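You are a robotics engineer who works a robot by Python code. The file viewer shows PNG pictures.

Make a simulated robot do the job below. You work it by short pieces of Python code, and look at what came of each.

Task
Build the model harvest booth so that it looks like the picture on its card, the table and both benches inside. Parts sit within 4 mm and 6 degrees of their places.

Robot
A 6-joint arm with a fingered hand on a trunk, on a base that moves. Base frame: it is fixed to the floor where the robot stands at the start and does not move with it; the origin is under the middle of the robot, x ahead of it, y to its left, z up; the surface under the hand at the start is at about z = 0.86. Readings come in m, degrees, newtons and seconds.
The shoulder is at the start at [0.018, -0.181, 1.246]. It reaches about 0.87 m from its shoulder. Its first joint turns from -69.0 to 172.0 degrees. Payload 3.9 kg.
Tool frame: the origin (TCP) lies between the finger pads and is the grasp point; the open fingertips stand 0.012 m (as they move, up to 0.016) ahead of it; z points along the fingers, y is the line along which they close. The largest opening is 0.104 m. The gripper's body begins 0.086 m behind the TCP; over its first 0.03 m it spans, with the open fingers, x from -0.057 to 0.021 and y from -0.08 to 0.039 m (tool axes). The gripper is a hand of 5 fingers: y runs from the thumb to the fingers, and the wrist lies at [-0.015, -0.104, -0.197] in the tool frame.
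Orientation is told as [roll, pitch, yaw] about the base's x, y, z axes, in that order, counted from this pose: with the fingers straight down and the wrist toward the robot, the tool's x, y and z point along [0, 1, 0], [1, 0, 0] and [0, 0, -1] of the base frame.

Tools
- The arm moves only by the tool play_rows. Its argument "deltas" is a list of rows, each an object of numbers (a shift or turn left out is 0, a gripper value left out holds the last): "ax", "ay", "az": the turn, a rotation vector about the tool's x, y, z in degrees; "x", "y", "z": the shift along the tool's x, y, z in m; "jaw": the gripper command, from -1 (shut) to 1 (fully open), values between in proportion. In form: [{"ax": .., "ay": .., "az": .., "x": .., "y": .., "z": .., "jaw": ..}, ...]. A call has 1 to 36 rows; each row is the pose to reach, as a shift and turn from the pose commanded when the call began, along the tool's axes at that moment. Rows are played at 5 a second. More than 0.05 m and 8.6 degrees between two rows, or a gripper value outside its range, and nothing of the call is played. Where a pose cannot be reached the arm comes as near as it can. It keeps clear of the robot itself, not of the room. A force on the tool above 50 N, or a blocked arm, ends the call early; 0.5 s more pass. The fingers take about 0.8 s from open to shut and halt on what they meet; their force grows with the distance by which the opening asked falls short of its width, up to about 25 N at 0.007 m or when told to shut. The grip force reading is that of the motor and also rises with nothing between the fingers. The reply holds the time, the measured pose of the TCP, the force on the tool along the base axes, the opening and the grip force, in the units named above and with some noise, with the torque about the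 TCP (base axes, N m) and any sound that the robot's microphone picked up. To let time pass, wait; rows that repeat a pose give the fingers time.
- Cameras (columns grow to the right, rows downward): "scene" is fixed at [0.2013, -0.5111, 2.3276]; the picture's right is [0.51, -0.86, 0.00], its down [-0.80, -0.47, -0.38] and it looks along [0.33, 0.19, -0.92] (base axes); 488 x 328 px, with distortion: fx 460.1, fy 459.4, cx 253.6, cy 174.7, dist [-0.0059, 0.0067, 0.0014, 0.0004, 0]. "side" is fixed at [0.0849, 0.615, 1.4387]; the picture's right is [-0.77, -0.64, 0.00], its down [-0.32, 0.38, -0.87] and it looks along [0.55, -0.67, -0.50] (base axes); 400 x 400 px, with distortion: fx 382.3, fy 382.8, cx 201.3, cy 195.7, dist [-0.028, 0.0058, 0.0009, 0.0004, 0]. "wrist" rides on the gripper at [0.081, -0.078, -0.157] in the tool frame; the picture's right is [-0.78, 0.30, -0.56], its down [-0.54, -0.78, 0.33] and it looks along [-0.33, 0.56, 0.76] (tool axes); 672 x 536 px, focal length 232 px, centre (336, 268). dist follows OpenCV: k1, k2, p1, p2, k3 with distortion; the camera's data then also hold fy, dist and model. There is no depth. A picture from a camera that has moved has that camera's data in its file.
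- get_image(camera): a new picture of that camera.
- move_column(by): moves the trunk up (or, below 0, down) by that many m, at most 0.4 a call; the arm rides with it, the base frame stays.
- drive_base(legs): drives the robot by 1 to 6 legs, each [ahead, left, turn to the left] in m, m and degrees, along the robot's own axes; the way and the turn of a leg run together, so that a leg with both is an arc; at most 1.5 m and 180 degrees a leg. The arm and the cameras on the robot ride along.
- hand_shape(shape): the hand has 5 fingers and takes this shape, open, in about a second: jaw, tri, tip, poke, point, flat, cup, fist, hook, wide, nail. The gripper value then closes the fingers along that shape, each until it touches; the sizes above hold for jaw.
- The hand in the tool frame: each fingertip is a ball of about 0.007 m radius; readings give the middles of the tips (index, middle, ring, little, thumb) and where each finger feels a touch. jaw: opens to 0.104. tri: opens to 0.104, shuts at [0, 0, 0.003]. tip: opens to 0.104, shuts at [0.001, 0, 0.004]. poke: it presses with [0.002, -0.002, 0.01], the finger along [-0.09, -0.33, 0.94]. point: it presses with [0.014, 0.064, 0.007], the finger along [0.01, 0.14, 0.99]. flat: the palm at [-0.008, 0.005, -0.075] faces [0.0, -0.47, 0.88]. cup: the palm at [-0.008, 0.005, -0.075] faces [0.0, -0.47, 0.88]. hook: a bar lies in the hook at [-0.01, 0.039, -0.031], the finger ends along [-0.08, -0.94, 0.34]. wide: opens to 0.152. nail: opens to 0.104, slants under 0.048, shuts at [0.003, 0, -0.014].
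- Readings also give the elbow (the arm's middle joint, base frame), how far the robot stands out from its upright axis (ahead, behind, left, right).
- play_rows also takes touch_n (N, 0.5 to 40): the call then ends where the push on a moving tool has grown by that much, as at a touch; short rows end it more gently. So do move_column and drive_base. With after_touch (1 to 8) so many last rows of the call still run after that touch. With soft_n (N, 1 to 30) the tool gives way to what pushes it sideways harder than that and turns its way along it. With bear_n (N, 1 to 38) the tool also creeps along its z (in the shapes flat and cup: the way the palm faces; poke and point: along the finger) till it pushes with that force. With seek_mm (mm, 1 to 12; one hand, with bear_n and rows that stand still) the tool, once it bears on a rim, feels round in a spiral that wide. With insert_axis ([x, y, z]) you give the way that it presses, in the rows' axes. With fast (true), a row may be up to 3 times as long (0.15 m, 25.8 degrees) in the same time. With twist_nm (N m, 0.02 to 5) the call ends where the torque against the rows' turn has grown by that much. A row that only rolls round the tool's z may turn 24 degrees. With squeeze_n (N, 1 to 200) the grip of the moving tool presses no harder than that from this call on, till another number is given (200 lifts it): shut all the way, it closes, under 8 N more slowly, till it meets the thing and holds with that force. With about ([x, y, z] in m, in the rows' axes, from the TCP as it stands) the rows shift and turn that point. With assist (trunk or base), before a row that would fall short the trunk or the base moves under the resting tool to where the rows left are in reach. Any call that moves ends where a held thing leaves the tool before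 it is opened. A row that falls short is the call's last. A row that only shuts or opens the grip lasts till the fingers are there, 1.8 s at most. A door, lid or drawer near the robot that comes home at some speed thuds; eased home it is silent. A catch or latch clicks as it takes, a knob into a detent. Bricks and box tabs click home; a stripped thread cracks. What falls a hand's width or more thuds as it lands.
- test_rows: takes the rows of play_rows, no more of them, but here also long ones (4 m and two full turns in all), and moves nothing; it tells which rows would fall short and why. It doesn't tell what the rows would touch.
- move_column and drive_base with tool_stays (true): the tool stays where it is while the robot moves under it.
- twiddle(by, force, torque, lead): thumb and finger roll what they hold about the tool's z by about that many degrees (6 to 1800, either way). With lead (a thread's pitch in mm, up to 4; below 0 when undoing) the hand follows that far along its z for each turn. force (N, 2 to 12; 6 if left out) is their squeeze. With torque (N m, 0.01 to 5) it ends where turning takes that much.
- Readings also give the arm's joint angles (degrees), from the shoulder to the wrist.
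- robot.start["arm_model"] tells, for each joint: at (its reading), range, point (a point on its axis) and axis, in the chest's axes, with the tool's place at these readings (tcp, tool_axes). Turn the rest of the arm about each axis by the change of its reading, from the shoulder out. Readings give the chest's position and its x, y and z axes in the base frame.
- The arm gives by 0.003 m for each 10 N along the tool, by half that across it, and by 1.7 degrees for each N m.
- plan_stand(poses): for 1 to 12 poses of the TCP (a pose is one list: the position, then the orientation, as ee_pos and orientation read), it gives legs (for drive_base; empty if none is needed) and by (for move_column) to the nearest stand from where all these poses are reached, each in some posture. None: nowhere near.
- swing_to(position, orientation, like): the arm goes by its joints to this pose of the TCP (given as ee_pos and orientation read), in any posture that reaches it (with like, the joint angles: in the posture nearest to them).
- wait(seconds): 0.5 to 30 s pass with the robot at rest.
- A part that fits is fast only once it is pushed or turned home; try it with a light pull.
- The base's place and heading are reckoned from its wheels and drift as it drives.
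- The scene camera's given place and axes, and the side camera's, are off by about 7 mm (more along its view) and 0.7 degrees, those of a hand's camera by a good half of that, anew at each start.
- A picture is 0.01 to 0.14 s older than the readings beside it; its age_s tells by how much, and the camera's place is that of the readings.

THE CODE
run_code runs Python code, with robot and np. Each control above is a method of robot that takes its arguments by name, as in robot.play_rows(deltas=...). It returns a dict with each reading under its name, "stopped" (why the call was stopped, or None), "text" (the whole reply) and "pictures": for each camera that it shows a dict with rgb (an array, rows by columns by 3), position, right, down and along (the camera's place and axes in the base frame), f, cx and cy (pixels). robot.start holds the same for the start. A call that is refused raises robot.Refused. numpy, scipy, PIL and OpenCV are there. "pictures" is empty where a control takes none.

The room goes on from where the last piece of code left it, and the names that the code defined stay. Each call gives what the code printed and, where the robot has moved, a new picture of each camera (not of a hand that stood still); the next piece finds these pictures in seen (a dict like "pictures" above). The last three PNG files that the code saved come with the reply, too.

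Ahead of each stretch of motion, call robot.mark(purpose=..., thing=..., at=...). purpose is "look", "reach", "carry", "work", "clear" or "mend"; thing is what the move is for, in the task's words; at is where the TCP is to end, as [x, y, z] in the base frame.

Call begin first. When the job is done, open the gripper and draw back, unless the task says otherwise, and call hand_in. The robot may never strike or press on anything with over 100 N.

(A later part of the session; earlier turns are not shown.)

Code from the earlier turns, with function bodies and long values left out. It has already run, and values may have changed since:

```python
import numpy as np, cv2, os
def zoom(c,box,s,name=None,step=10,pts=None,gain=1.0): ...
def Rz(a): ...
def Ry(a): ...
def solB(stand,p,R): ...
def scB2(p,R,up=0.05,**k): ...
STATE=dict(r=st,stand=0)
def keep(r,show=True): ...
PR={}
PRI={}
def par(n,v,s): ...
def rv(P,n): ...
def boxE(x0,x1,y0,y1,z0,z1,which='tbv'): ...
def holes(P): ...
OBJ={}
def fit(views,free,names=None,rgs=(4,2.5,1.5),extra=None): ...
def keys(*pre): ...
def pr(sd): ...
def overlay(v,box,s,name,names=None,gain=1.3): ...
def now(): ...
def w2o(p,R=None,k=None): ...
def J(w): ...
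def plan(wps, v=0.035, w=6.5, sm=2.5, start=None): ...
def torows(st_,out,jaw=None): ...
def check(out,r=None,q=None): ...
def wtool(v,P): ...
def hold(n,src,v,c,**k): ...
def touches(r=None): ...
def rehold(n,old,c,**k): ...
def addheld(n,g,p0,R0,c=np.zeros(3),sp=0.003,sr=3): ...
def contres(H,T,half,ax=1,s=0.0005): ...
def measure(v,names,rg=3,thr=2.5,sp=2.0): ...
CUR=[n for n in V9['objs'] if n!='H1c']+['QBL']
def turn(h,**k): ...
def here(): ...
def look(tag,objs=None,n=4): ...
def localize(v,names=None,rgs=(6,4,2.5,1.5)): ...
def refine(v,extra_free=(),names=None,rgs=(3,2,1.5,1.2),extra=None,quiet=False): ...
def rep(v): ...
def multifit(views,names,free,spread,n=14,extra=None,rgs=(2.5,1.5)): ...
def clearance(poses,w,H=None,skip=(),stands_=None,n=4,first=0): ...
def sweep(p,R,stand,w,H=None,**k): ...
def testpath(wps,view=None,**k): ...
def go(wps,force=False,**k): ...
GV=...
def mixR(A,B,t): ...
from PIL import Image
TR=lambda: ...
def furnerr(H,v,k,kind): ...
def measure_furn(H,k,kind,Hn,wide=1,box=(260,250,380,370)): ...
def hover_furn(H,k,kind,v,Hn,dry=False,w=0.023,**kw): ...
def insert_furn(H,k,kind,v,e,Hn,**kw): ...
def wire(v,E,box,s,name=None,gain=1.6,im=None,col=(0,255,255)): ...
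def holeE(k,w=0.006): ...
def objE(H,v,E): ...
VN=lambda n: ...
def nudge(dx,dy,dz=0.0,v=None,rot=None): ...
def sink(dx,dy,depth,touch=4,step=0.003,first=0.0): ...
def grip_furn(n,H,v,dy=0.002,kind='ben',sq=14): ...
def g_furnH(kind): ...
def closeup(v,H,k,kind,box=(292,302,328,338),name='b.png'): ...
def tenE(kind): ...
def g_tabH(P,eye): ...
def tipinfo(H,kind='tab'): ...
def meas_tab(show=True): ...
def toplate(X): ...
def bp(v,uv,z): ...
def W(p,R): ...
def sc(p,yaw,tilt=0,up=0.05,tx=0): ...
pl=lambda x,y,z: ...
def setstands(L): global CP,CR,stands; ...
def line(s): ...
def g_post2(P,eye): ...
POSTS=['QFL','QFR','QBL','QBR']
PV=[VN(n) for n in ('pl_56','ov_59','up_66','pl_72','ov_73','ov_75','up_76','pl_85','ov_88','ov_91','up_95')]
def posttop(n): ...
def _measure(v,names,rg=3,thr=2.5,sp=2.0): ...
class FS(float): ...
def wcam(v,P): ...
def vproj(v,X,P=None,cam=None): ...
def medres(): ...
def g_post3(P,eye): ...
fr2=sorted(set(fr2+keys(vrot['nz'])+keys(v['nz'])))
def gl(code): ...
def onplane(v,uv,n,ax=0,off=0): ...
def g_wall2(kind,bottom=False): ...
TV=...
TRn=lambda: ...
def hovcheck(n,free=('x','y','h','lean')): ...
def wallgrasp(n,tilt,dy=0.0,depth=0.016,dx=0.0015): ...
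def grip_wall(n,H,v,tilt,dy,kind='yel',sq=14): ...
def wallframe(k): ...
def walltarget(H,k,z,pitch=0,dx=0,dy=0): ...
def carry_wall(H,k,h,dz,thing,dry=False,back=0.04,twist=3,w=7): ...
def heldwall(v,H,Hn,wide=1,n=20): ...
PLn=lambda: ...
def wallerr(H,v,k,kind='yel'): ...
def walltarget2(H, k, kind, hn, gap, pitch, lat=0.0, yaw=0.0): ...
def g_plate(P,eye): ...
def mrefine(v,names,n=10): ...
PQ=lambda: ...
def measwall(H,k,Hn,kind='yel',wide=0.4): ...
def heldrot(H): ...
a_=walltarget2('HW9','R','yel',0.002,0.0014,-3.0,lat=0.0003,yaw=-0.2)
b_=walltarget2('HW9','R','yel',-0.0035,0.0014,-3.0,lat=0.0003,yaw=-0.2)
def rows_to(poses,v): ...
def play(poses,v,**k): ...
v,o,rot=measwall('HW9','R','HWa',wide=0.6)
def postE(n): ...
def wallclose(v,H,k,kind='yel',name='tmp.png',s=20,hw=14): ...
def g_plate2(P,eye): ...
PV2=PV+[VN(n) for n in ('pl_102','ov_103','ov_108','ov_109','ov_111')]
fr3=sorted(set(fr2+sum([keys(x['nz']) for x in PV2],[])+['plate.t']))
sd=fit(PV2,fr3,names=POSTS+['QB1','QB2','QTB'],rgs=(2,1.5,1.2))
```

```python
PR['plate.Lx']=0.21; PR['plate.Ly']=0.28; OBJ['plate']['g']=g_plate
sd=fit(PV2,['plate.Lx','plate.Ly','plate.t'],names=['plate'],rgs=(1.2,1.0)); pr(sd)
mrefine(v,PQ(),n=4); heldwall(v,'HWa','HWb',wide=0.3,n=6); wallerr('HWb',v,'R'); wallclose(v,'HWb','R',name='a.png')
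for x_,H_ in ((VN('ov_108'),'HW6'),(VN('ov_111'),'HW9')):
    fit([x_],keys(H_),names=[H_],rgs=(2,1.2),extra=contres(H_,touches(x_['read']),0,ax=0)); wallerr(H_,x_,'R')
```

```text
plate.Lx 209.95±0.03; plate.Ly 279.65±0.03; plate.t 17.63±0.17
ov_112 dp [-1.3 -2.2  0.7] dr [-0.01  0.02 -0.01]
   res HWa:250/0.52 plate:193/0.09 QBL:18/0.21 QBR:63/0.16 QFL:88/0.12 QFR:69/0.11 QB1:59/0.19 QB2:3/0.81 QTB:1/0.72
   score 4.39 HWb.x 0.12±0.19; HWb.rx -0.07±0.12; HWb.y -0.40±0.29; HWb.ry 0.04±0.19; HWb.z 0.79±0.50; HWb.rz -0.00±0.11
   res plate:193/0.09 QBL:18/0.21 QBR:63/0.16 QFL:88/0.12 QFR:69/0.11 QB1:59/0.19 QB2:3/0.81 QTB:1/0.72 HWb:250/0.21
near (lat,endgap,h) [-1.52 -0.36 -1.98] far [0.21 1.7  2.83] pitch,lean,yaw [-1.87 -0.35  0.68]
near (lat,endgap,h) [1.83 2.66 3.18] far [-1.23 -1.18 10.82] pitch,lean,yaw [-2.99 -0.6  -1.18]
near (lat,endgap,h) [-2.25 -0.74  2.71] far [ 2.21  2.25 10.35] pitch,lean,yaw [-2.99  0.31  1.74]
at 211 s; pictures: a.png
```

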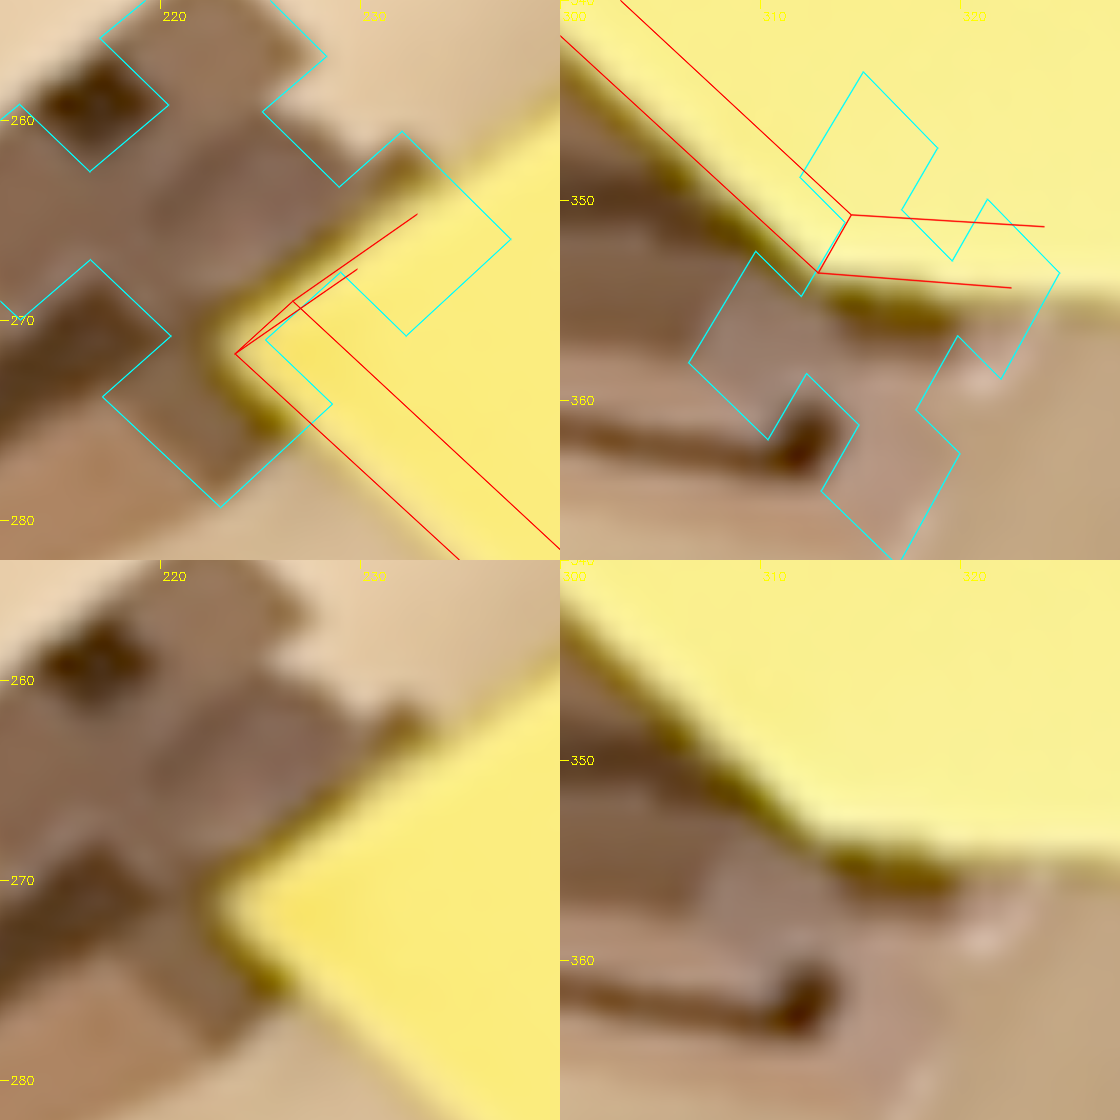

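```python
dH=0.0016
for k in ('wall.H','win.z0','win.z1'): PR[k]-=dH; PRI[k]=(PR[k],0.001)
for n in ('YF','BW'):
    OBJ[n]['pose']=(lambda n: lambda P,v=None:(np.array([P[n+'.x'],P[n+'.y'],P['z.tray']+0.0016]),Rz(P[n+'.h'])@Ry(P[n+'.lean'])))(n)
WC=np.array([0,-0.006,0.0974]); PR['HWb.z']-=dH
heldwall(v,'HWb','HWc',wide=0.3,n=6); o,rot=wallerr('HWc',v,'R')
p0,R0=w2o(*wtool(v,PR))
a_=walltarget2('HWc','R','yel',0.002,0.0012,-2.8,lat=0.0004); b_=walltarget2('HWc','R','yel',-0.004,0.0012,-2.8,lat=0.0004)
play([((p0+a_[0])/2+[0,0,0.001],mixR(R0,a_[1],0.3)),a_,((a_[0]+b_[0])/2,a_[1]),b_],v,touch_n=3)
v,o,rot=measwall('HWc','R','HWd',wide=0.6); heldrot('HWd'); wallclose(v,'HWd','R')
```

```text
score 4.38 HWc.x -0.20±0.19; HWc.rx 0.30±0.12; HWc.y 0.12±0.28; HWc.ry 0.14±0.19; HWc.z 0.28±0.49; HWc.rz -0.15±0.11
   res plate:193/0.09 QBL:18/0.21 QBR:63/0.16 QFL:88/0.12 QFR:69/0.11 QB1:59/0.19 QB2:3/0.81 QTB:1/0.72 HWc:250/0.19
near (lat,endgap,h) [-2.08 -0.57 -0.55] far [-0.09  1.9   4.06] pitch,lean,yaw [-1.79 -0.01  0.78]
  t 211.6  F [0.6, 0.5, 0.1] T [-0.01, 0.01, 0.01]
   score 4.34 HWd.x -0.13±0.19; HWd.rx -0.16±0.13; HWd.y 0.08±0.30; HWd.ry 0.01±0.20; HWd.z 0.16±0.51; HWd.rz 0.05±0.11
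   res HWd:251/0.16
ov_113 dp [-1.4 -1.6 -0.1] dr [-0.03  0.04  0.02]
   res HWd:251/0.16 QBL:25/0.17 QBR:63/0.12 QFL:90/0.11 QFR:74/0.16 QB1:59/0.24 QB2:7/0.48 QTB:18/0.24
ov_113 dp [-1.5 -1.7 -0.3] dr [0.03 0.01 0.02]
near (lat,endgap,h) [ 0.37  1.26 -4.2 ] far [0.19 0.16 2.91] pitch,lean,yaw [-2.78 -0.04 -0.07]
[[0.0057, 0.0028, 0.0039], [-0.01, 0.0, 0.0038], [-0.0253, -0.0029, 0.0005], None, [-0.0009, -0.0017, 0.0027]]
   rot [-0.23 -1.21 10.15] corners [89.9 17.8 91.6] [-52.1 -10.  114.4]
at 212 s; pictures: scene, wrist, side, tmp.png
```

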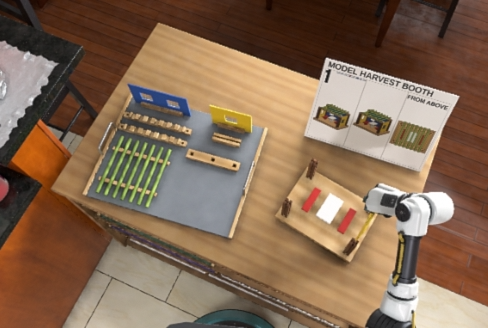

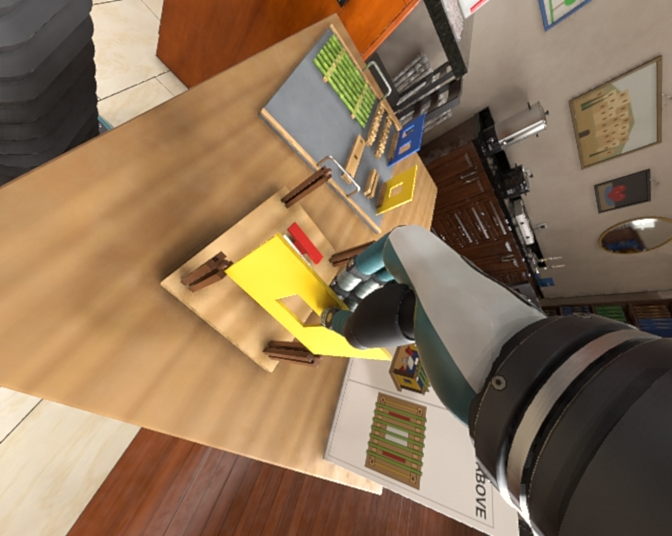

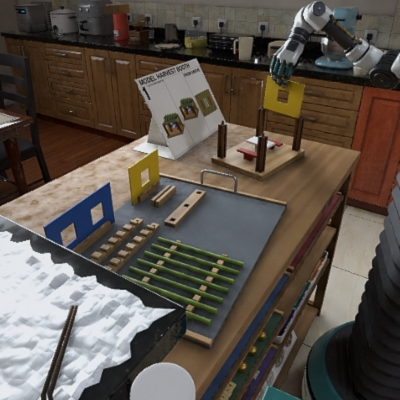

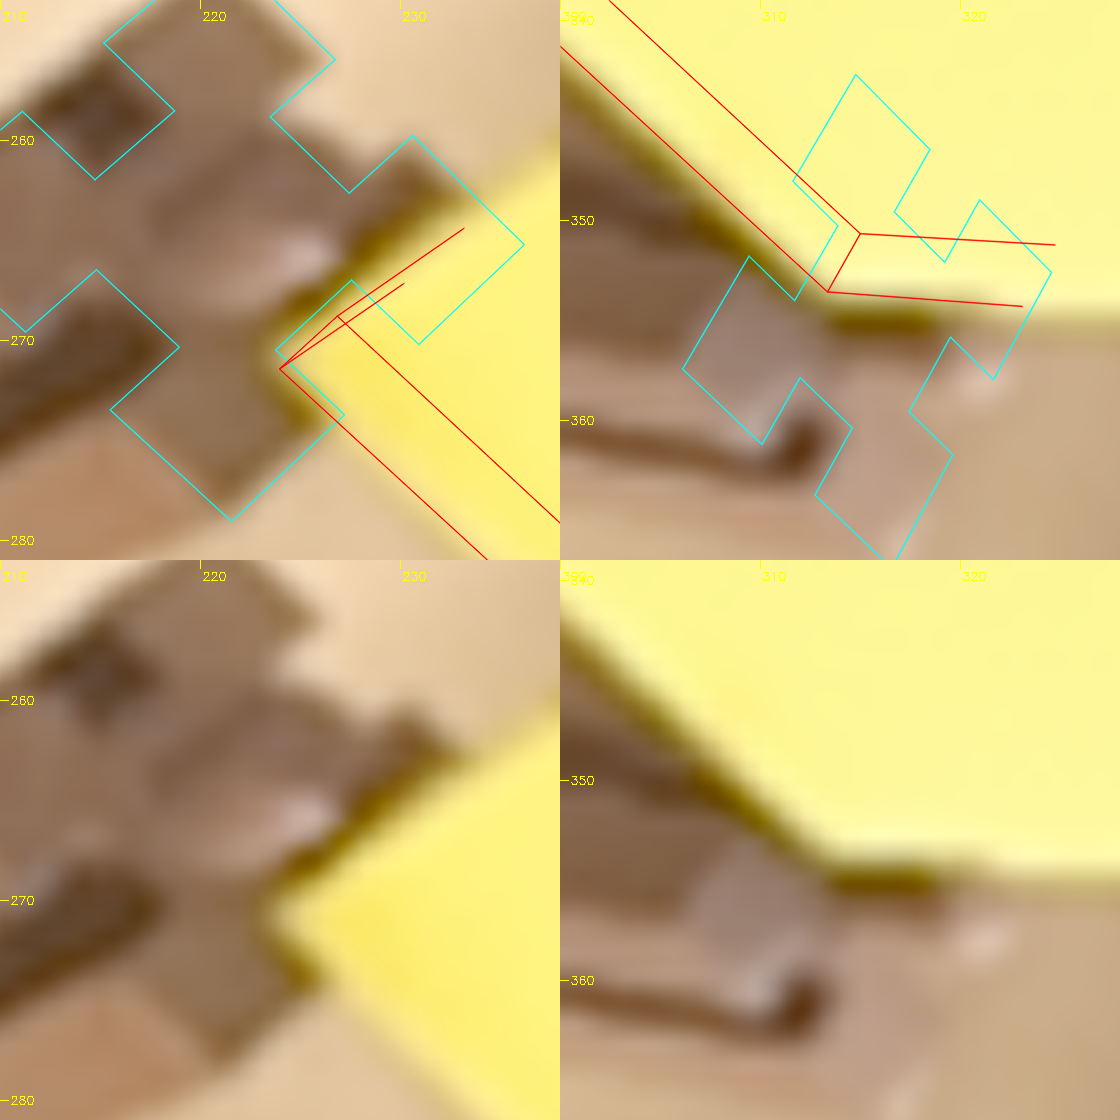

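```python
T_=lambda hn,gap,pitch: walltarget2('HWd','R','yel',hn,gap,pitch,lat=0.0001)
play([T_(-0.0045,0.0006,-2.5),T_(-0.0055,0.0006,-1.6),T_(-0.007,0.0007,-0.7),T_(-0.009,0.0007,0)],v,touch_n=3)
v,o,rot=measwall('HWd','R','HWe',wide=0.6); heldrot('HWe'); wallclose(v,'HWe','R')
```

```text
t 212.8  F [-0.3, 0.1, -0.8] T [0.01, 0.0, 0.0]
   score 4.39 HWe.x 0.05±0.19; HWe.rx 0.12±0.13; HWe.y 0.12±0.30; HWe.ry -0.21±0.20; HWe.z 0.29±0.50; HWe.rz -0.03±0.12
   res HWe:244/0.19
ov_114 dp [-0.3 -2.8 -1. ] dr [0.02 0.14 0.13]
   res HWe:244/0.19 QBL:13/0.15 QBR:66/0.19 QFL:65/0.10 QFR:52/0.09 QB1:54/0.22 QB2:7/0.12 QTB:27/0.10
ov_114 dp [-0.3 -2.9 -1. ] dr [0.05 0.18 0.07]
near (lat,endgap,h) [  0.71   1.07 -10.1 ] far [ 1.03  0.18 -9.96] pitch,lean,yaw [-0.04  0.08  0.13]
[[0.0059, 0.0031, 0.004], [-0.0106, -0.0002, 0.0044], [-0.0256, -0.0033, -0.0008], None, [-0.0017, -0.0015, 0.0028]]
   rot [-0.13 -1.43 10.12] corners [89.7 17.6 92.3] [-52.4 -10.1 114.5]
at 213 s; pictures: scene, wrist, side, tmp.png
```

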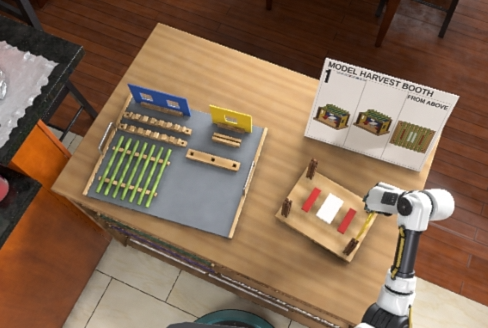

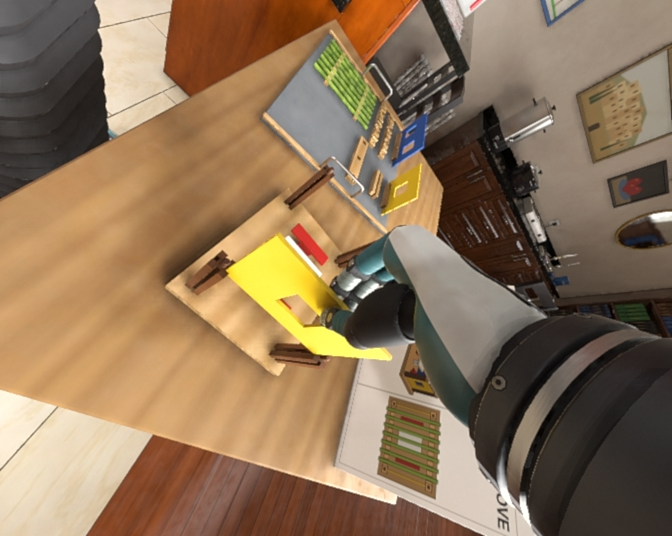

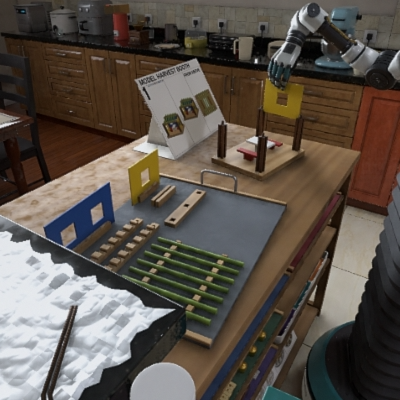

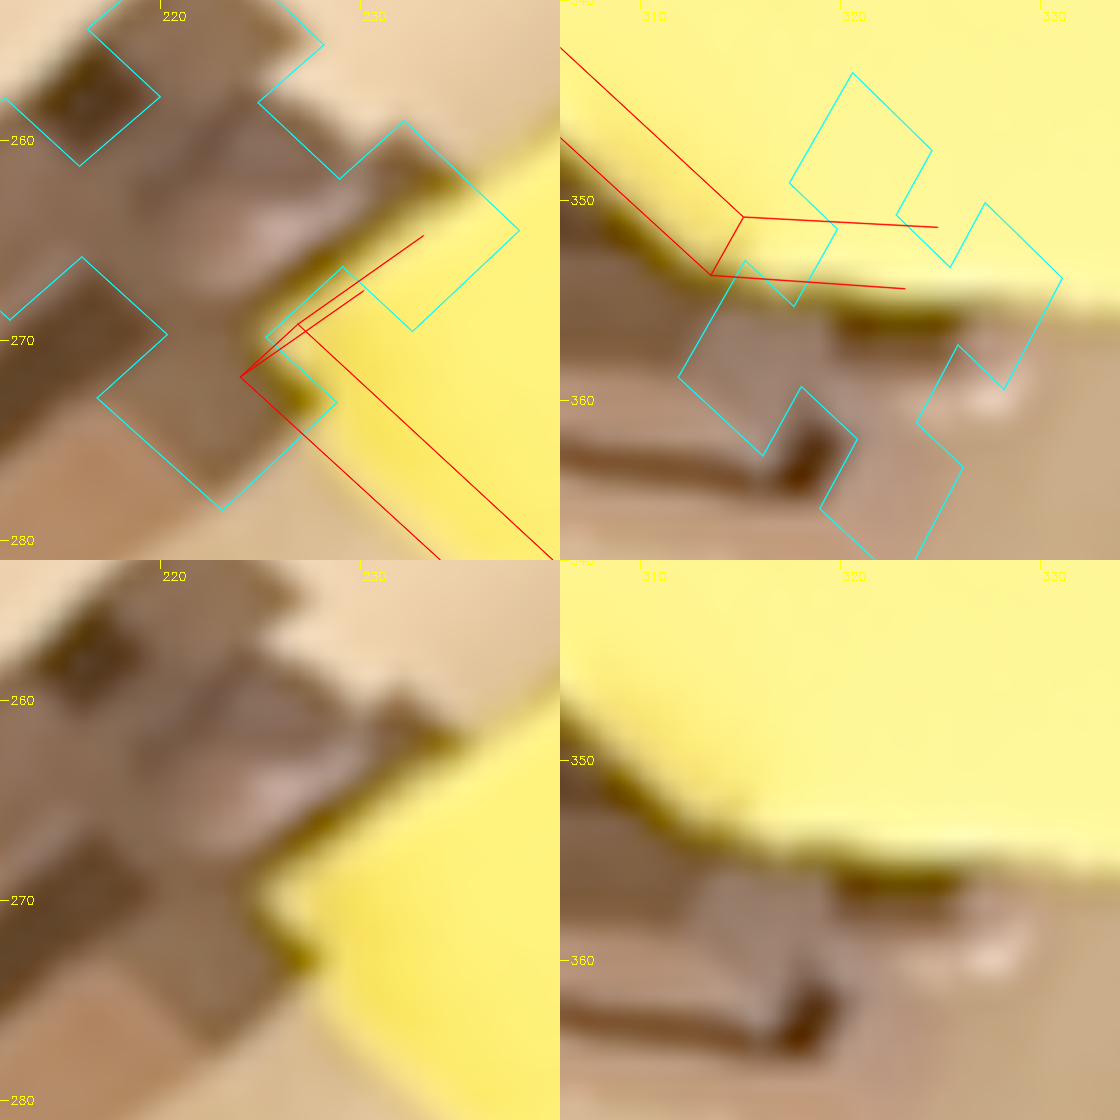

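```python
def slide_wall(H,k,kind,v,h0,lat=0.0,touch=5,dry=False):
    T_=lambda hn: walltarget2(H,k,kind,hn,0.0007,0,lat=lat)
    hs_=np.r_[np.arange(h0-0.004,-0.1265,-0.005)]; poses=[T_(h) for h in hs_]
    a=clearance([T_(-0.12)],0.004,None,n=4); check([(p,R,0) for p,R in poses])
    t=robot.test_rows(deltas=rows_to(poses,v))['text'].split('\nfingertips')[0]; print(t); assert a>0.003 and t.startswith('every')
    if not dry: return play(poses,v,touch_n=touch)
slide_wall('HWe','R','yel',v,-0.010)
v=look('seat',CUR+['HWe']); mrefine(v,PQ(),n=4); heldwall(v,'HWe','HWf',wide=0.5,n=6); wallerr('HWf',v,'R'); overlay(v,(140,160,460,480),3.5,'a.png',gain=1.2)
```

```text
clear: hand-QBR 21mm@0, hand-QFR 51mm@0, hand-QB2 70mm@0, hand-QTB 87mm@0
rows 23 err 0.0000 sv 0.066 margin 11 maxdq 2 elbowz 1.135 W1z 1.213 qend [ 29.  38.  78.  69. -94. -77.]
every row is in reach
  t 217.8  F [-0.7, 0.4, 2.0] T [-0.01, 0.0, -0.03]
seat_115 dp [ 0.4 -2.   1.3] dr [-0.26  0.06  0.  ]
   res QBL:28/0.45 QBR:78/0.23 QFL:92/0.11 QFR:115/0.21 QB1:48/0.16 QTB:97/0.35
   score 3.91 HWf.x -0.29±0.25; HWf.rx -0.53±0.22; HWf.y -0.05±0.39; HWf.ry -0.27±0.33; HWf.z 0.18±0.75; HWf.rz 0.35±0.36
   res QBL:28/0.45 QBR:78/0.23 QFL:92/0.11 QFR:115/0.21 QB1:48/0.16 QTB:97/0.35 HWf:104/0.17
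near (lat,endgap,h) [   1.92    2.09 -121.68] far [   1.04   -0.84 -120.67] pitch,lean,yaw [-0.39 -0.28 -0.34]
at 218 s; pictures: scene, wrist, side, a.png
```

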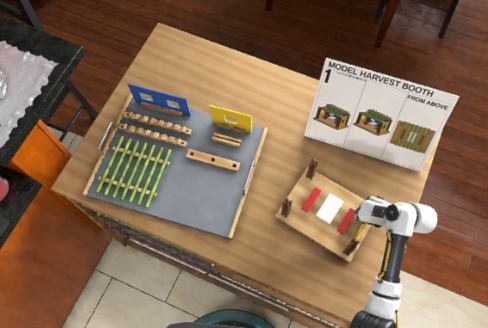

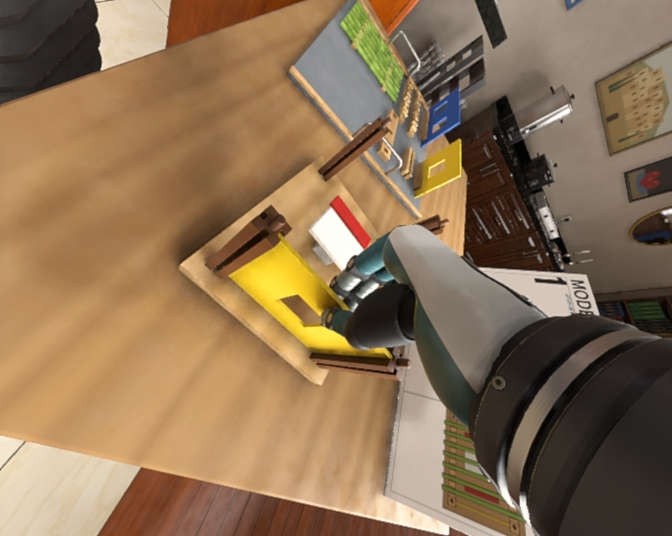

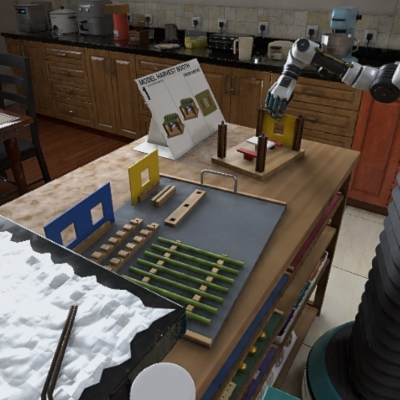

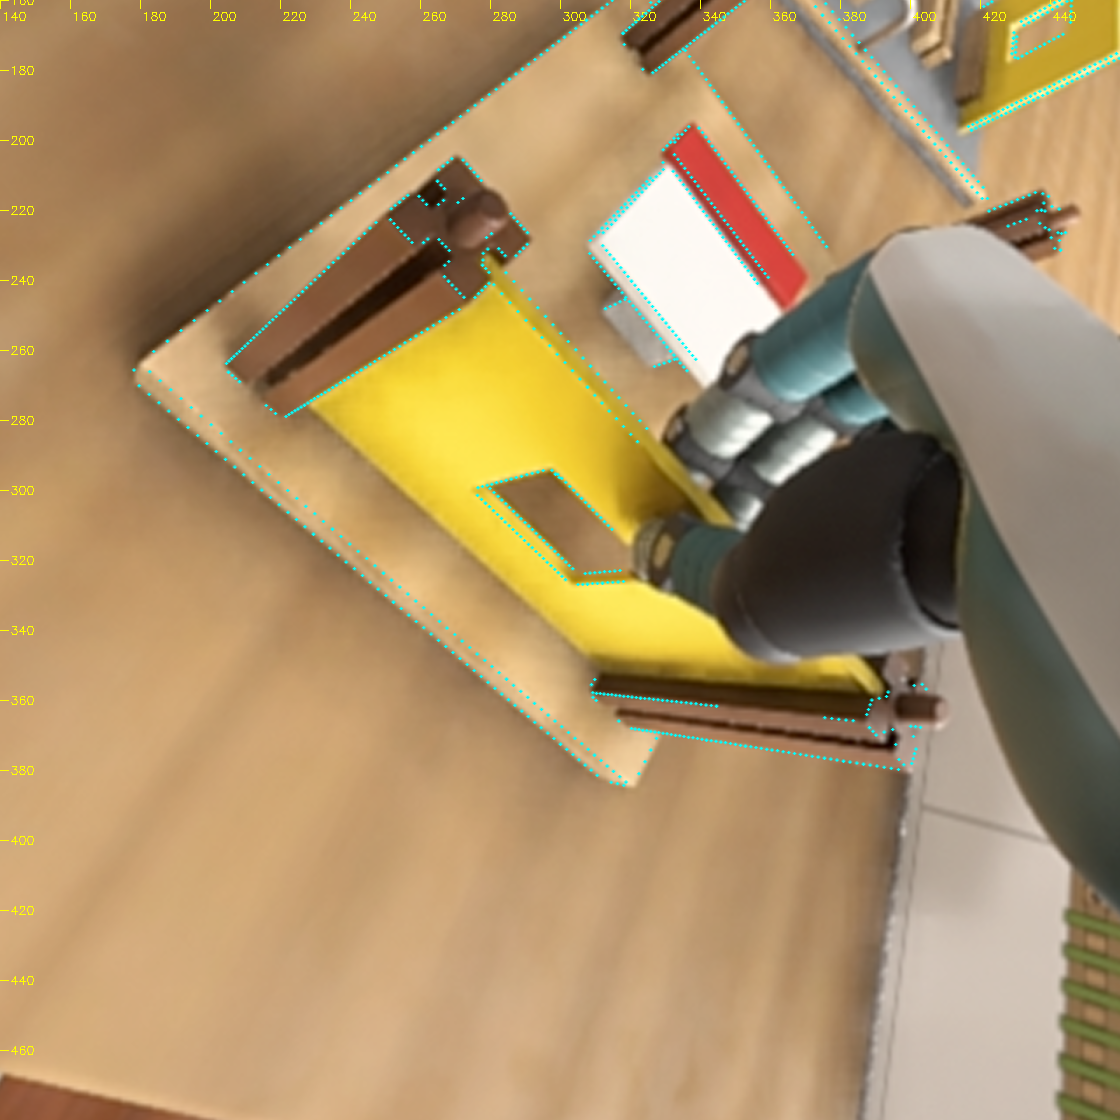

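```python
HH=np.arange(10,100,2.5); x0,y0=here(); setstands([(x0,y0,h,0.0) for h in HH])
def scw(pR,up): return scB2(*pR,up=up)
print(' '*12+''.join(('%-4d'%h) for h in HH[::4]))
for tilt in (-10,-5,0,5,10,15):
    g,gR=wallgrasp('YF',tilt,dy=-0.006); a,B=w2o(*OBJ['YF']['pose'](PR)); addheld('HP',g_wall2('yel',True),gR.T@(a-g),gR.T@B,WC); PR['HP.rz']=10; PR['HP.ry']=-1.4
    print('tilt',tilt)
    print('  %-10s'%'YF'+line(scw((g,gR),0.03))); print('  %-10s'%'L'+line(np.minimum(scw(walltarget('HP','L',0),0.0),scw(walltarget('HP','L',0.155),0.0))))
```

```text
10  20  30  40  50  60  70  80  90  
tilt -10
  YF        ............................13444443
  L         45543332334567653...................
tilt -5
  YF        ...........................234555432
  L         .24432222234577642..................
tilt 0
  YF        ..........................345555543.
  L         ...232111122457653..................
tilt 5
  YF        ........................13455665530.
  L         .....21100112466542.................
tilt 10
  YF        .......................13456666542..
  L         .......1...01246653.................
tilt 15
  YF        ......................13456666654...
  L         .............1245543................
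at 218 s; pictures: none, as the robot has not moved
```

```python
def placed_wall(n,k,kind):
    for a in 'xyz': par(n+'.'+a,0,0.0007); par(n+'.r'+a,0,0.5)
    def pose(P,v=None):
        p,R=OBJ['plate']['pose'](P); hx,hy=P['plate.hx']/2,P['plate.hy']/2; c,h={'R':((0,-hy),90),'L':((0,hy),90),'B':((hx,0),0)}[k]
        return p+R@[c[0]+P[n+'.x'],c[1]+P[n+'.y'],P[n+'.z']],R@rv(P,n)@Rz(h)
    OBJ[n]=dict(g=g_wall2(kind,True),pose=pose); CUR.append(n)
p0,R0=now(); up_=p0+[0,0,0.085]; s=(*here(),82)
placed_wall('QWR','R','yel'); sweep(up_,R0,s,0.026)
robot.mark(purpose='clear',thing='near yellow wall',at=up_.tolist())
keep(robot.play_rows(deltas=[dict(jaw=J(0.026))]),False); STATE['pred']=None; print(touches(),STATE['r']['gripper_width'],STATE['r']['ft_force'])
go([(p0+[0,0,0.03],R0,0.02),(up_,R0)],sm=2)
v=look('up'); mrefine(v,[n for n in PQ() if n!='QWR'],n=4); multifit([v],['QWR'],keys('QWR'),dict(x=.0005,y=.0005,z=.0005,rx=.3,ry=.3,rz=.3),n=4); rep(v); PV2.append(v)
overlay(v,(120,160,440,480),3.5,'a.png',gain=1.2)
g,gR=wallgrasp('YF',3,dy=-0.006); robot.mark(purpose='reach',thing='far yellow wall',at=g.tolist())
turn(82); v=look('preYF'); localize(v,[n for n in CUR if n[0] in 'Y' or n in('tray','BW','plate')]); overlay(v,(0,100,520,536),2.2,'b.png')
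```

```text
base gap 0.033   clear: hand-QWR 60mm@1, hand-QBL 70mm@7, hand-QBR 74mm@0, hand-QFL 80mm@8
[None, None, None, None, None] 0.0266 [-0.6, 0.2, 0.4]
rows 5 err 0.0000 sv 0.067 margin 13 maxdq 3 elbowz 1.135 W1z 1.220 qend [  34.   42.   86.   73. -102.  -68.]
  t 220.3 stop:  F [-0.7, 0.3, 0.8] w 0.0264 gf 0.1 miss [-0.7 -1.9  1.2] [0.04 0.01 0.07] []
up_116 dp [ 0.4 -1.3 -0.2] dr [-0.03 -0.01 -0.  ]
   res QBL:3/0.11 QBR:59/0.15 QFL:69/0.11 QFR:63/0.12 QB1:62/0.21 QB2:41/0.16 QTB:89/0.19
   score 3.99 QWR.x 0.09±0.43; QWR.rx -0.24±0.08; QWR.y 0.10±0.19; QWR.ry 0.02±0.29; QWR.z 0.17±0.61; QWR.rz 0.45±0.15
   res QBL:3/0.11 QBR:59/0.15 QFL:69/0.11 QFR:63/0.12 QB1:62/0.21 QB2:41/0.16 QTB:89/0.19 QWR:192/0.16
stopped: None | clock=223.4 ee_pos=[0.5608, -0.0064, 1.0689] orient=[-8.7, 1.9, 155.5] ft_for=[0.2, 0.8, 0.8] torque=[0.01, -0.01, 0.0] grippe=0.0264 grasp_=0.0 joint=[34.2, 42.3, 0.0, 86.4, 73.3, -101.9, -66.8] robot=[0.0947, -0.4485, 81.9]
st18.x -2.50±1.35; st18.y 11.50±1.15; st18.h 1.17±0.13; v_preYF_117.z 1.60±0.36
   res BW:294/0.24 tray:93/0.16
at 223 s; pictures: scene, wrist, side, a.png, b.png
```

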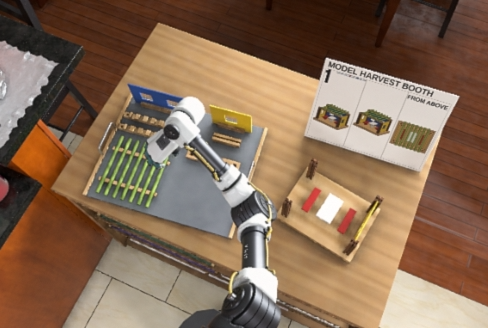

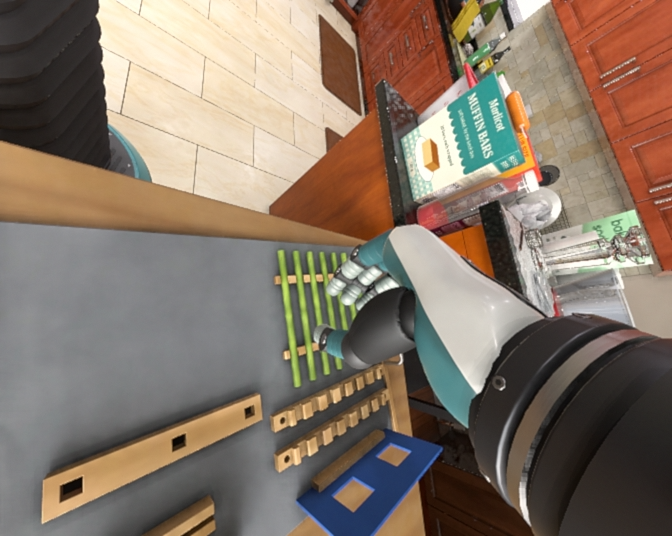

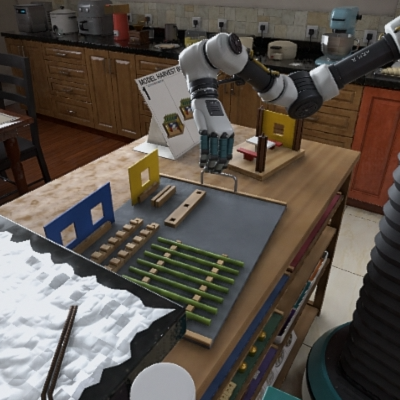

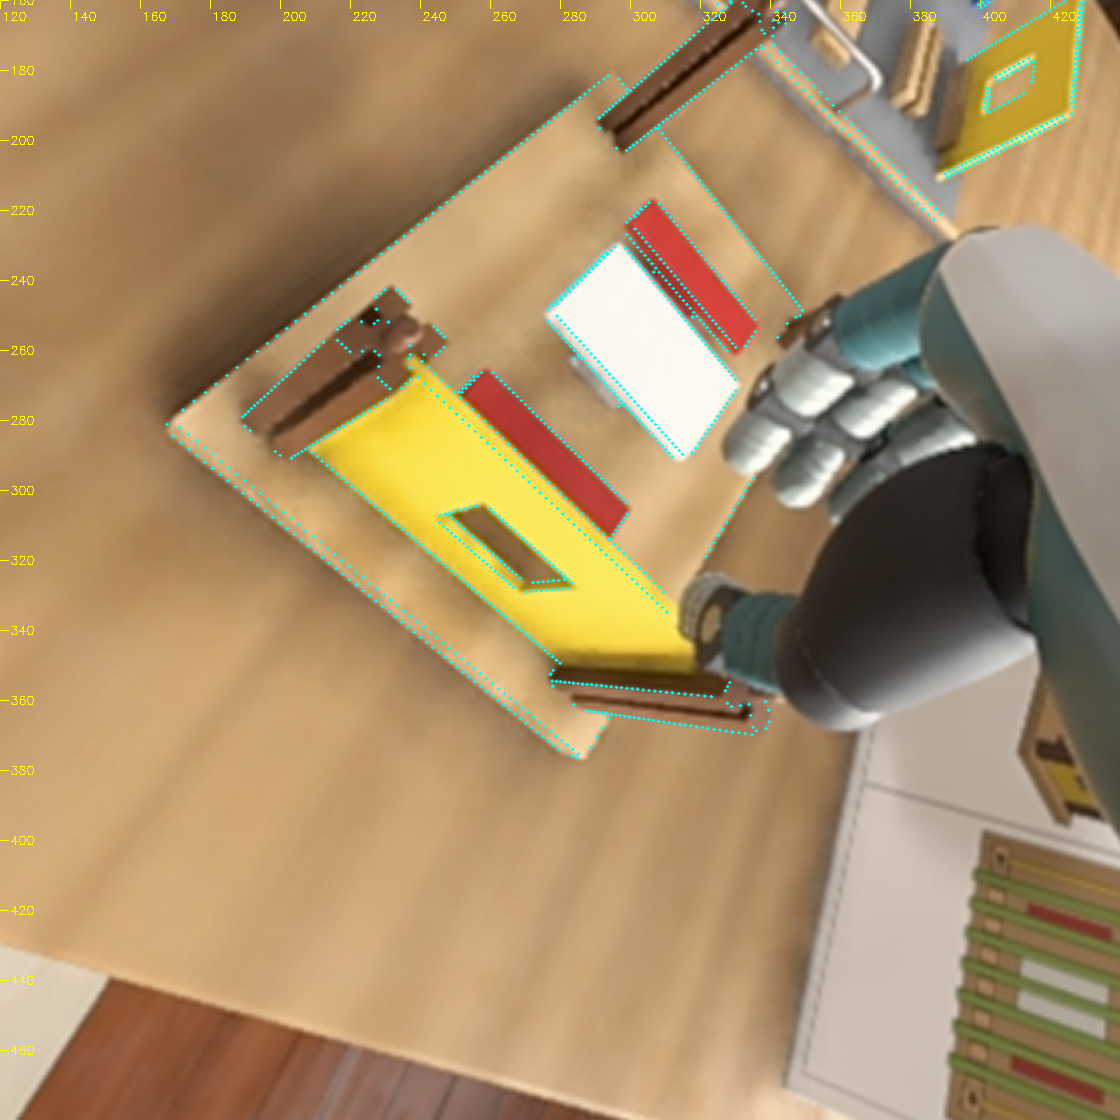

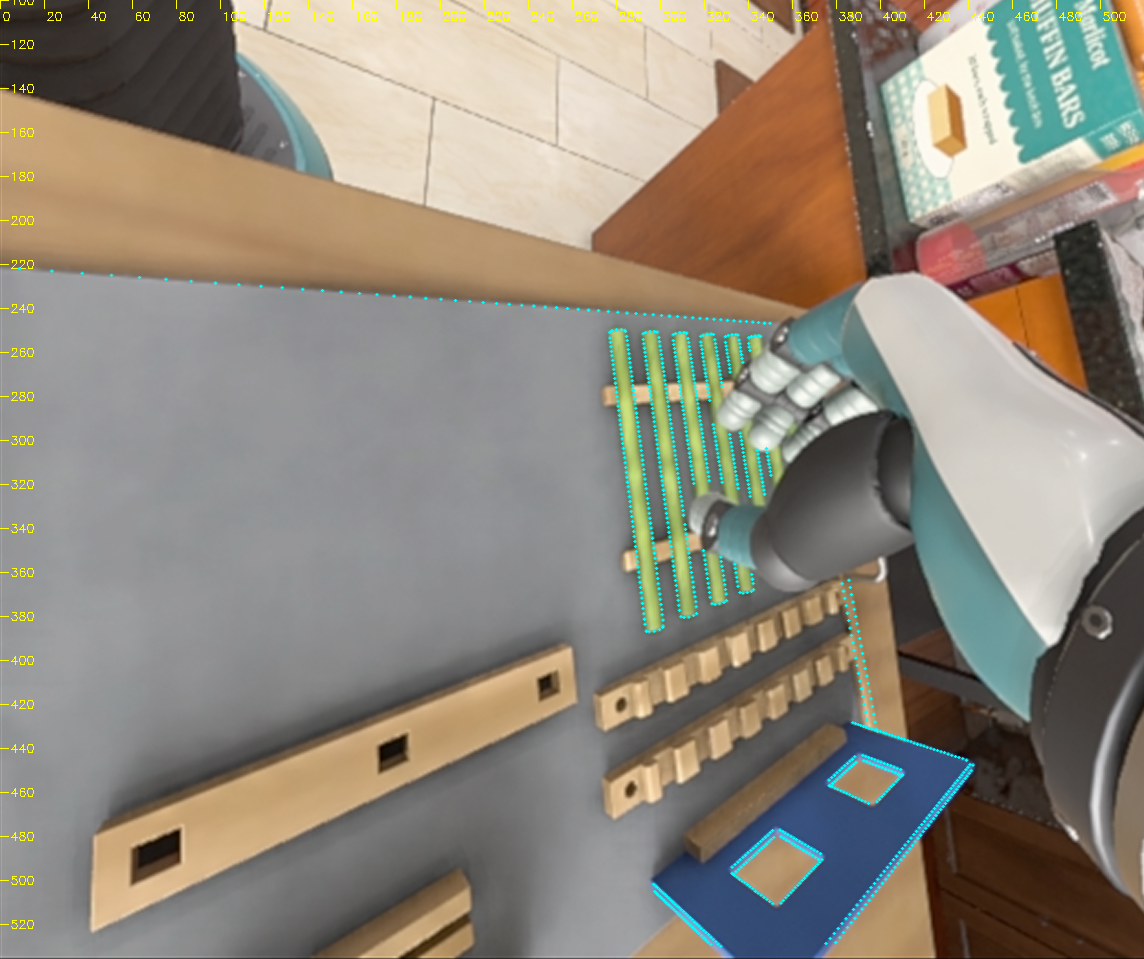

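```python
GV.append(v); TV.append(v)
g,gR=wallgrasp('YF',3,dy=-0.006,dx=0.001)
wps=[(g+[-0.02,0,0.085],gR),(g+[0,0,0.04],gR,0.02)]
st_,out=plan(wps,w=8); a=clearance(out,0.026,n=3); testpath(wps+[(g,gR)],w=8,view=v); assert a>0.007
r=go(wps,view=v,w=8)
v=hovcheck('YF',('x','y','lean'))
p,R=wtool(v,PR); a,B=OBJ['YF']['pose'](PR); print('wall top in tool',(R.T@(a+B@[0,0,PR['wall.H']]-p)*1e3).round(1)); print(np.array(r['fingertips']))
overlay(v,(160,170,420,430),4.3,'a.png')
```

```text
clear: hand-YF 19mm@22, arm-QFL 125mm@15, hand-tray 130mm@22
rows 24 err 0.0000 sv 0.048 margin 15 maxdq 9 elbowz 1.163 W1z 1.140 qend [ 37.  41.  45.   6. -61.  49.]
   test: every row is in reach
rows 23 err 0.0001 sv 0.048 margin 15 maxdq 9 elbowz 1.163 W1z 1.181 qend [ 37.  43.  51.   8. -68.  49.]
  t 229.1 stop:  F [-0.2, 0.5, 0.7] w 0.0264 gf 0.1 miss [ 0.7  0.8 -0.9] [-0.05  0.21  0.07] []
hov_118 dp [ 2.3 -0.1  1. ] dr [0.04 0.03 0.16]
hov_118 dp [ 2.3 -0.1  1. ] dr [0.04 0.03 0.16]
YF.x 833.89±0.39; YF.y -42.09±0.36; YF.lean 70.26±219.40
   res plate:57/0.48 YF:159/0.15 BW:237/0.34 tray:47/0.17 QBL:100/0.17
wall top in tool [ 4.6 -3.9 24.4]
[[ 0.0054  0.0197  0.0047]
 [-0.0107  0.0205  0.0039]
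 [-0.0266  0.0213 -0.0001]
 [-0.0432  0.0235 -0.0126]
 [-0.0001 -0.0223  0.0027]]
at 229 s; pictures: scene, wrist, side, a.png
```

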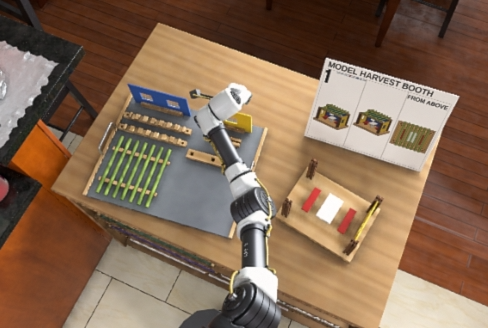

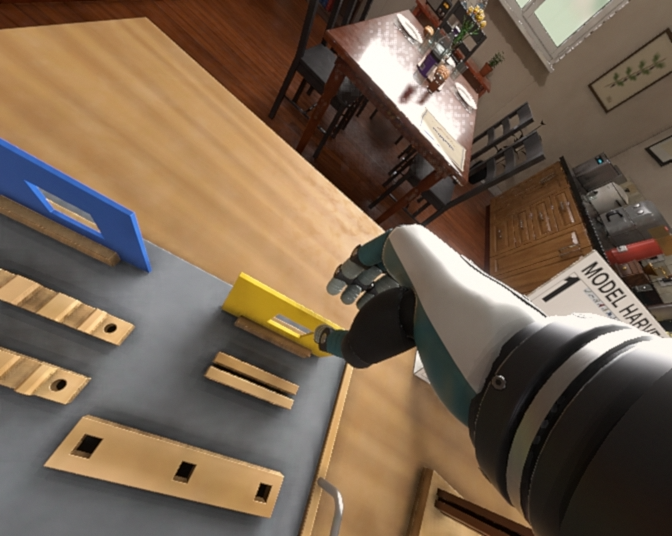

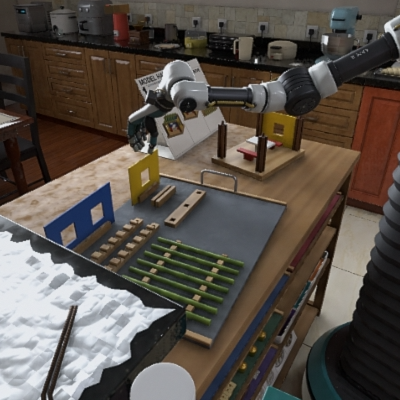

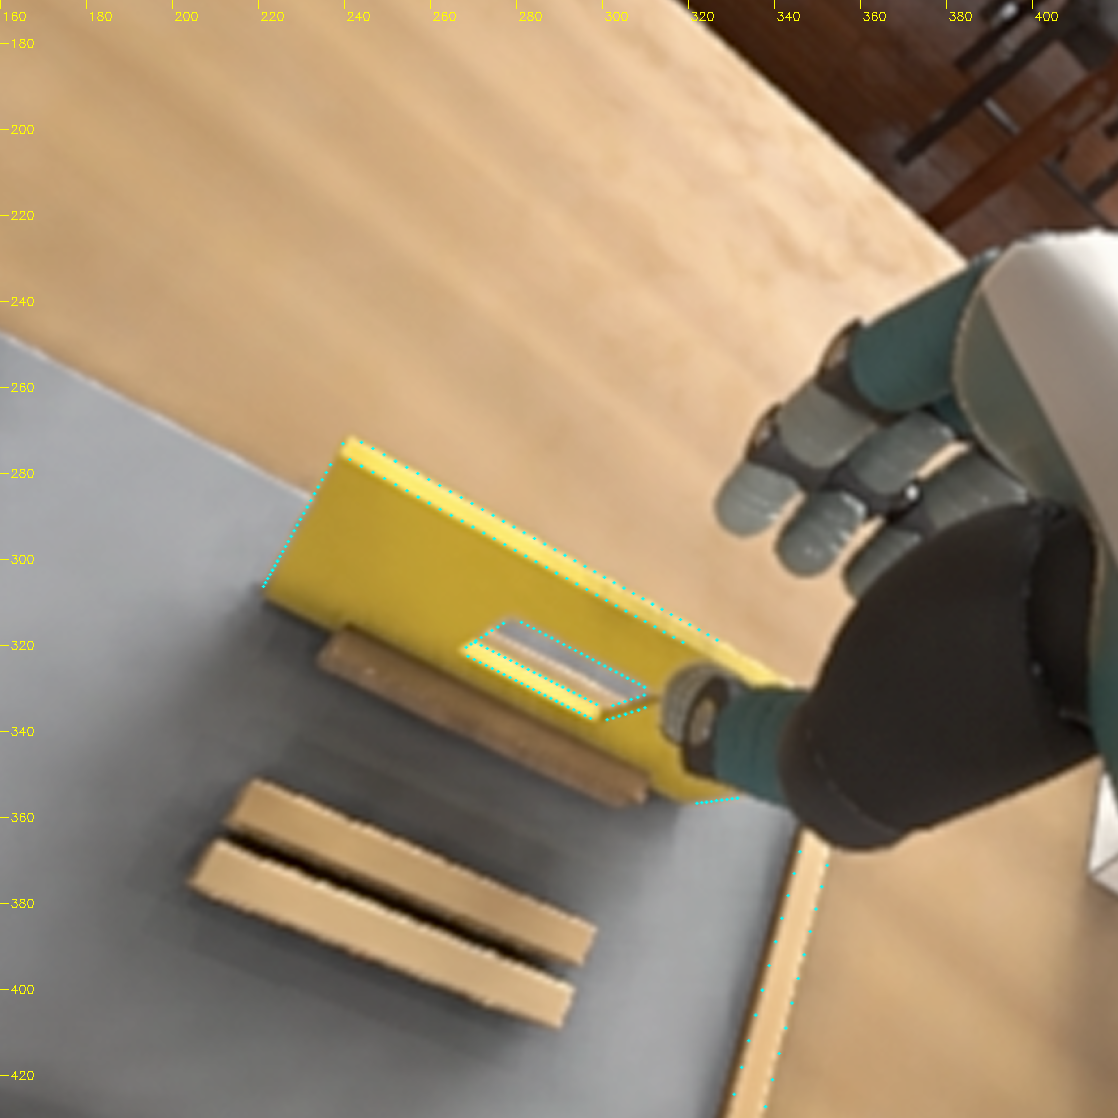

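```python
def grip_wall(n,H,v,tilt,dy,kind='yel',sq=200,tw=7):
    g,gR=wallgrasp(n,tilt,dy=dy,dx=0.0); gR=Rz(tw)@gR
    r=go([(g+[0,0,0.034],mixR(now()[1],gR,0.3),0.006),(g,gR,0.005)],sm=1,view=v,touch_n=3)
    print(touches()); assert r['stopped'] is None
    v=look('low'); refine(v,names=TRn(),quiet=True); p,R=wtool(v,PR); a,B=OBJ[n]['pose'](PR); e=R.T@(a+B@[0,dy,PR['wall.H']-0.016]-p); print('part in tool',(e*1e3).round(1)); GV.append(v)
    c=dict(jaw=-1,y=float(np.clip(e[1],-0.003,0.003)))
    r=keep(robot.play_rows(deltas=[c,c,c],squeeze_n=sq),False); STATE['pred']=None; T=touches(); print('grip',r['gripper_width'],r['grasp_force'],r['ft_force'],r['torque'],T); print(np.array(r['fingertips']))
    CUR.remove(n); v=look('grip'); refine(v,names=TRn(),quiet=True)
    hold(H,n,v,np.array([0,dy,PR['wall.H']-0.02])); v['objs'].append(H)
    multifit([v],[H],keys(H),dict(x=.001,y=.0015,z=.0007,rx=1,ry=.5,rz=1.5),extra=contres(H,T,0,ax=0)); rep(v)
    overlay(v,(190,220,400,390),5.3,'a.png',names=[H],gain=1.2); return v
v=grip_wall('YF','HV',v,3,-0.006)
rehold('HVp','HV',WC); PR['HVp.rz']=3; OBJ['HVp']['g']=g_wall2('yel',True)
for h in (40,43,46):
    s=(*here(),h); print(h,solB(s,*walltarget('HVp','L',0)),'\n   ',solB(s,*walltarget('HVp','L',0.155)))
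carry_wall('HVp','L',43,0.155,'far yellow wall',dry=True,back=0.05)
```

```text
rows 9 err 0.0001 sv 0.049 margin 45 maxdq 3 elbowz 1.166 W1z 1.144 qend [ 36.  42.  47.  12. -60.  42.]
  t 231.3 stop:  F [0.6, -0.2, 0.5] w 0.0264 gf 0.0 miss [-2.2  0.2 -2.7] [-0.12  0.02 -0.44] []
[None, None, None, None, None]
low_119 dp [ 2.3 -0.5  2. ] dr [ 0.05 -0.09  0.03]
part in tool [ 0.4 -0.1 -0.7]
grip 0.0001 24.9 [0.2, -0.6, 0.4] [-0.01, -0.06, 0.07] [[0.0056, 0.0035, 0.0041], [-0.0101, 0.0015, 0.0035], [-0.0266, -0.0006, 0.0016], None, [0.0011, -0.0021, 0.0021]]
[[ 0.0063  0.0076  0.0041]
 [-0.0115  0.0062  0.0031]
 [-0.0278  0.0026  0.0009]
 [-0.0428  0.0027 -0.0121]
 [ 0.0007 -0.007   0.002 ]]
grip_120 dp [ 1.  -1.8 -1.6] dr [-0.28 -0.11  0.14]
   score 4.53 HV.x -0.84±0.13; HV.rx -0.41±0.17; HV.y -1.03±0.30; HV.ry -0.35±0.15; HV.z 5.34±0.55; HV.rz 0.49±0.18
   res plate:25/0.17 BW:220/0.30 tray:44/0.16 HV:146/0.08
40 (array([ 35.2904,  30.1335,   0.    ,  73.1342,  60.435 , -94.5378, -56.9283]), np.float64(0.0706510230666395), np.float64(20.462160109775724)) 
    (array([  46.6132,   34.4952,    0.    ,   83.1694,   66.6059, -109.4848,  -42.1602]), np.float64(0.07155750783757316), np.float64(5.515237280729096))
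43 (array([ 30.9833,  35.419 ,   0.    ,  76.6177,  65.2655, -92.1208, -54.3145]), np.float64(0.07013684518720305), np.float64(22.879246473413687)) 
    (array([  42.6123,   40.9061,    0.    ,   86.2709,   72.074 , -106.4351,  -39.5597]), np.float64(0.06776626239679313), np.float64(8.564859342242684))
46 (array([ 26.1321,  41.1597,   0.    ,  79.7617,  70.538 , -88.6967, -51.8822]), np.float64(0.06775437430121121), np.float64(26.303348553896242)) 
    (array([  37.8315,   48.099 ,    0.    ,   89.0633,   78.0861, -102.0785,  -37.3104]), np.float64(0.061812312332575226), np.float64(12.921522432406576))
   clear: held-tray 35mm@4, held-tabletop 40mm@4, held-BW 83mm@4, held-handleR 109mm@7
   base gap 0.031   clear: held-QBL 24mm@24, held-QFL 24mm@24, held-handleR 108mm@14, hand-QBL 125mm@24
rows 24 err 0.0001 sv 0.040 margin 9 maxdq 9 elbowz 1.164 W1z 1.143 qend [  43.   42.   86.   72. -106.  -40.]
   test: every row is in reach
at 233 s; pictures: scene, wrist, side, a.png
```

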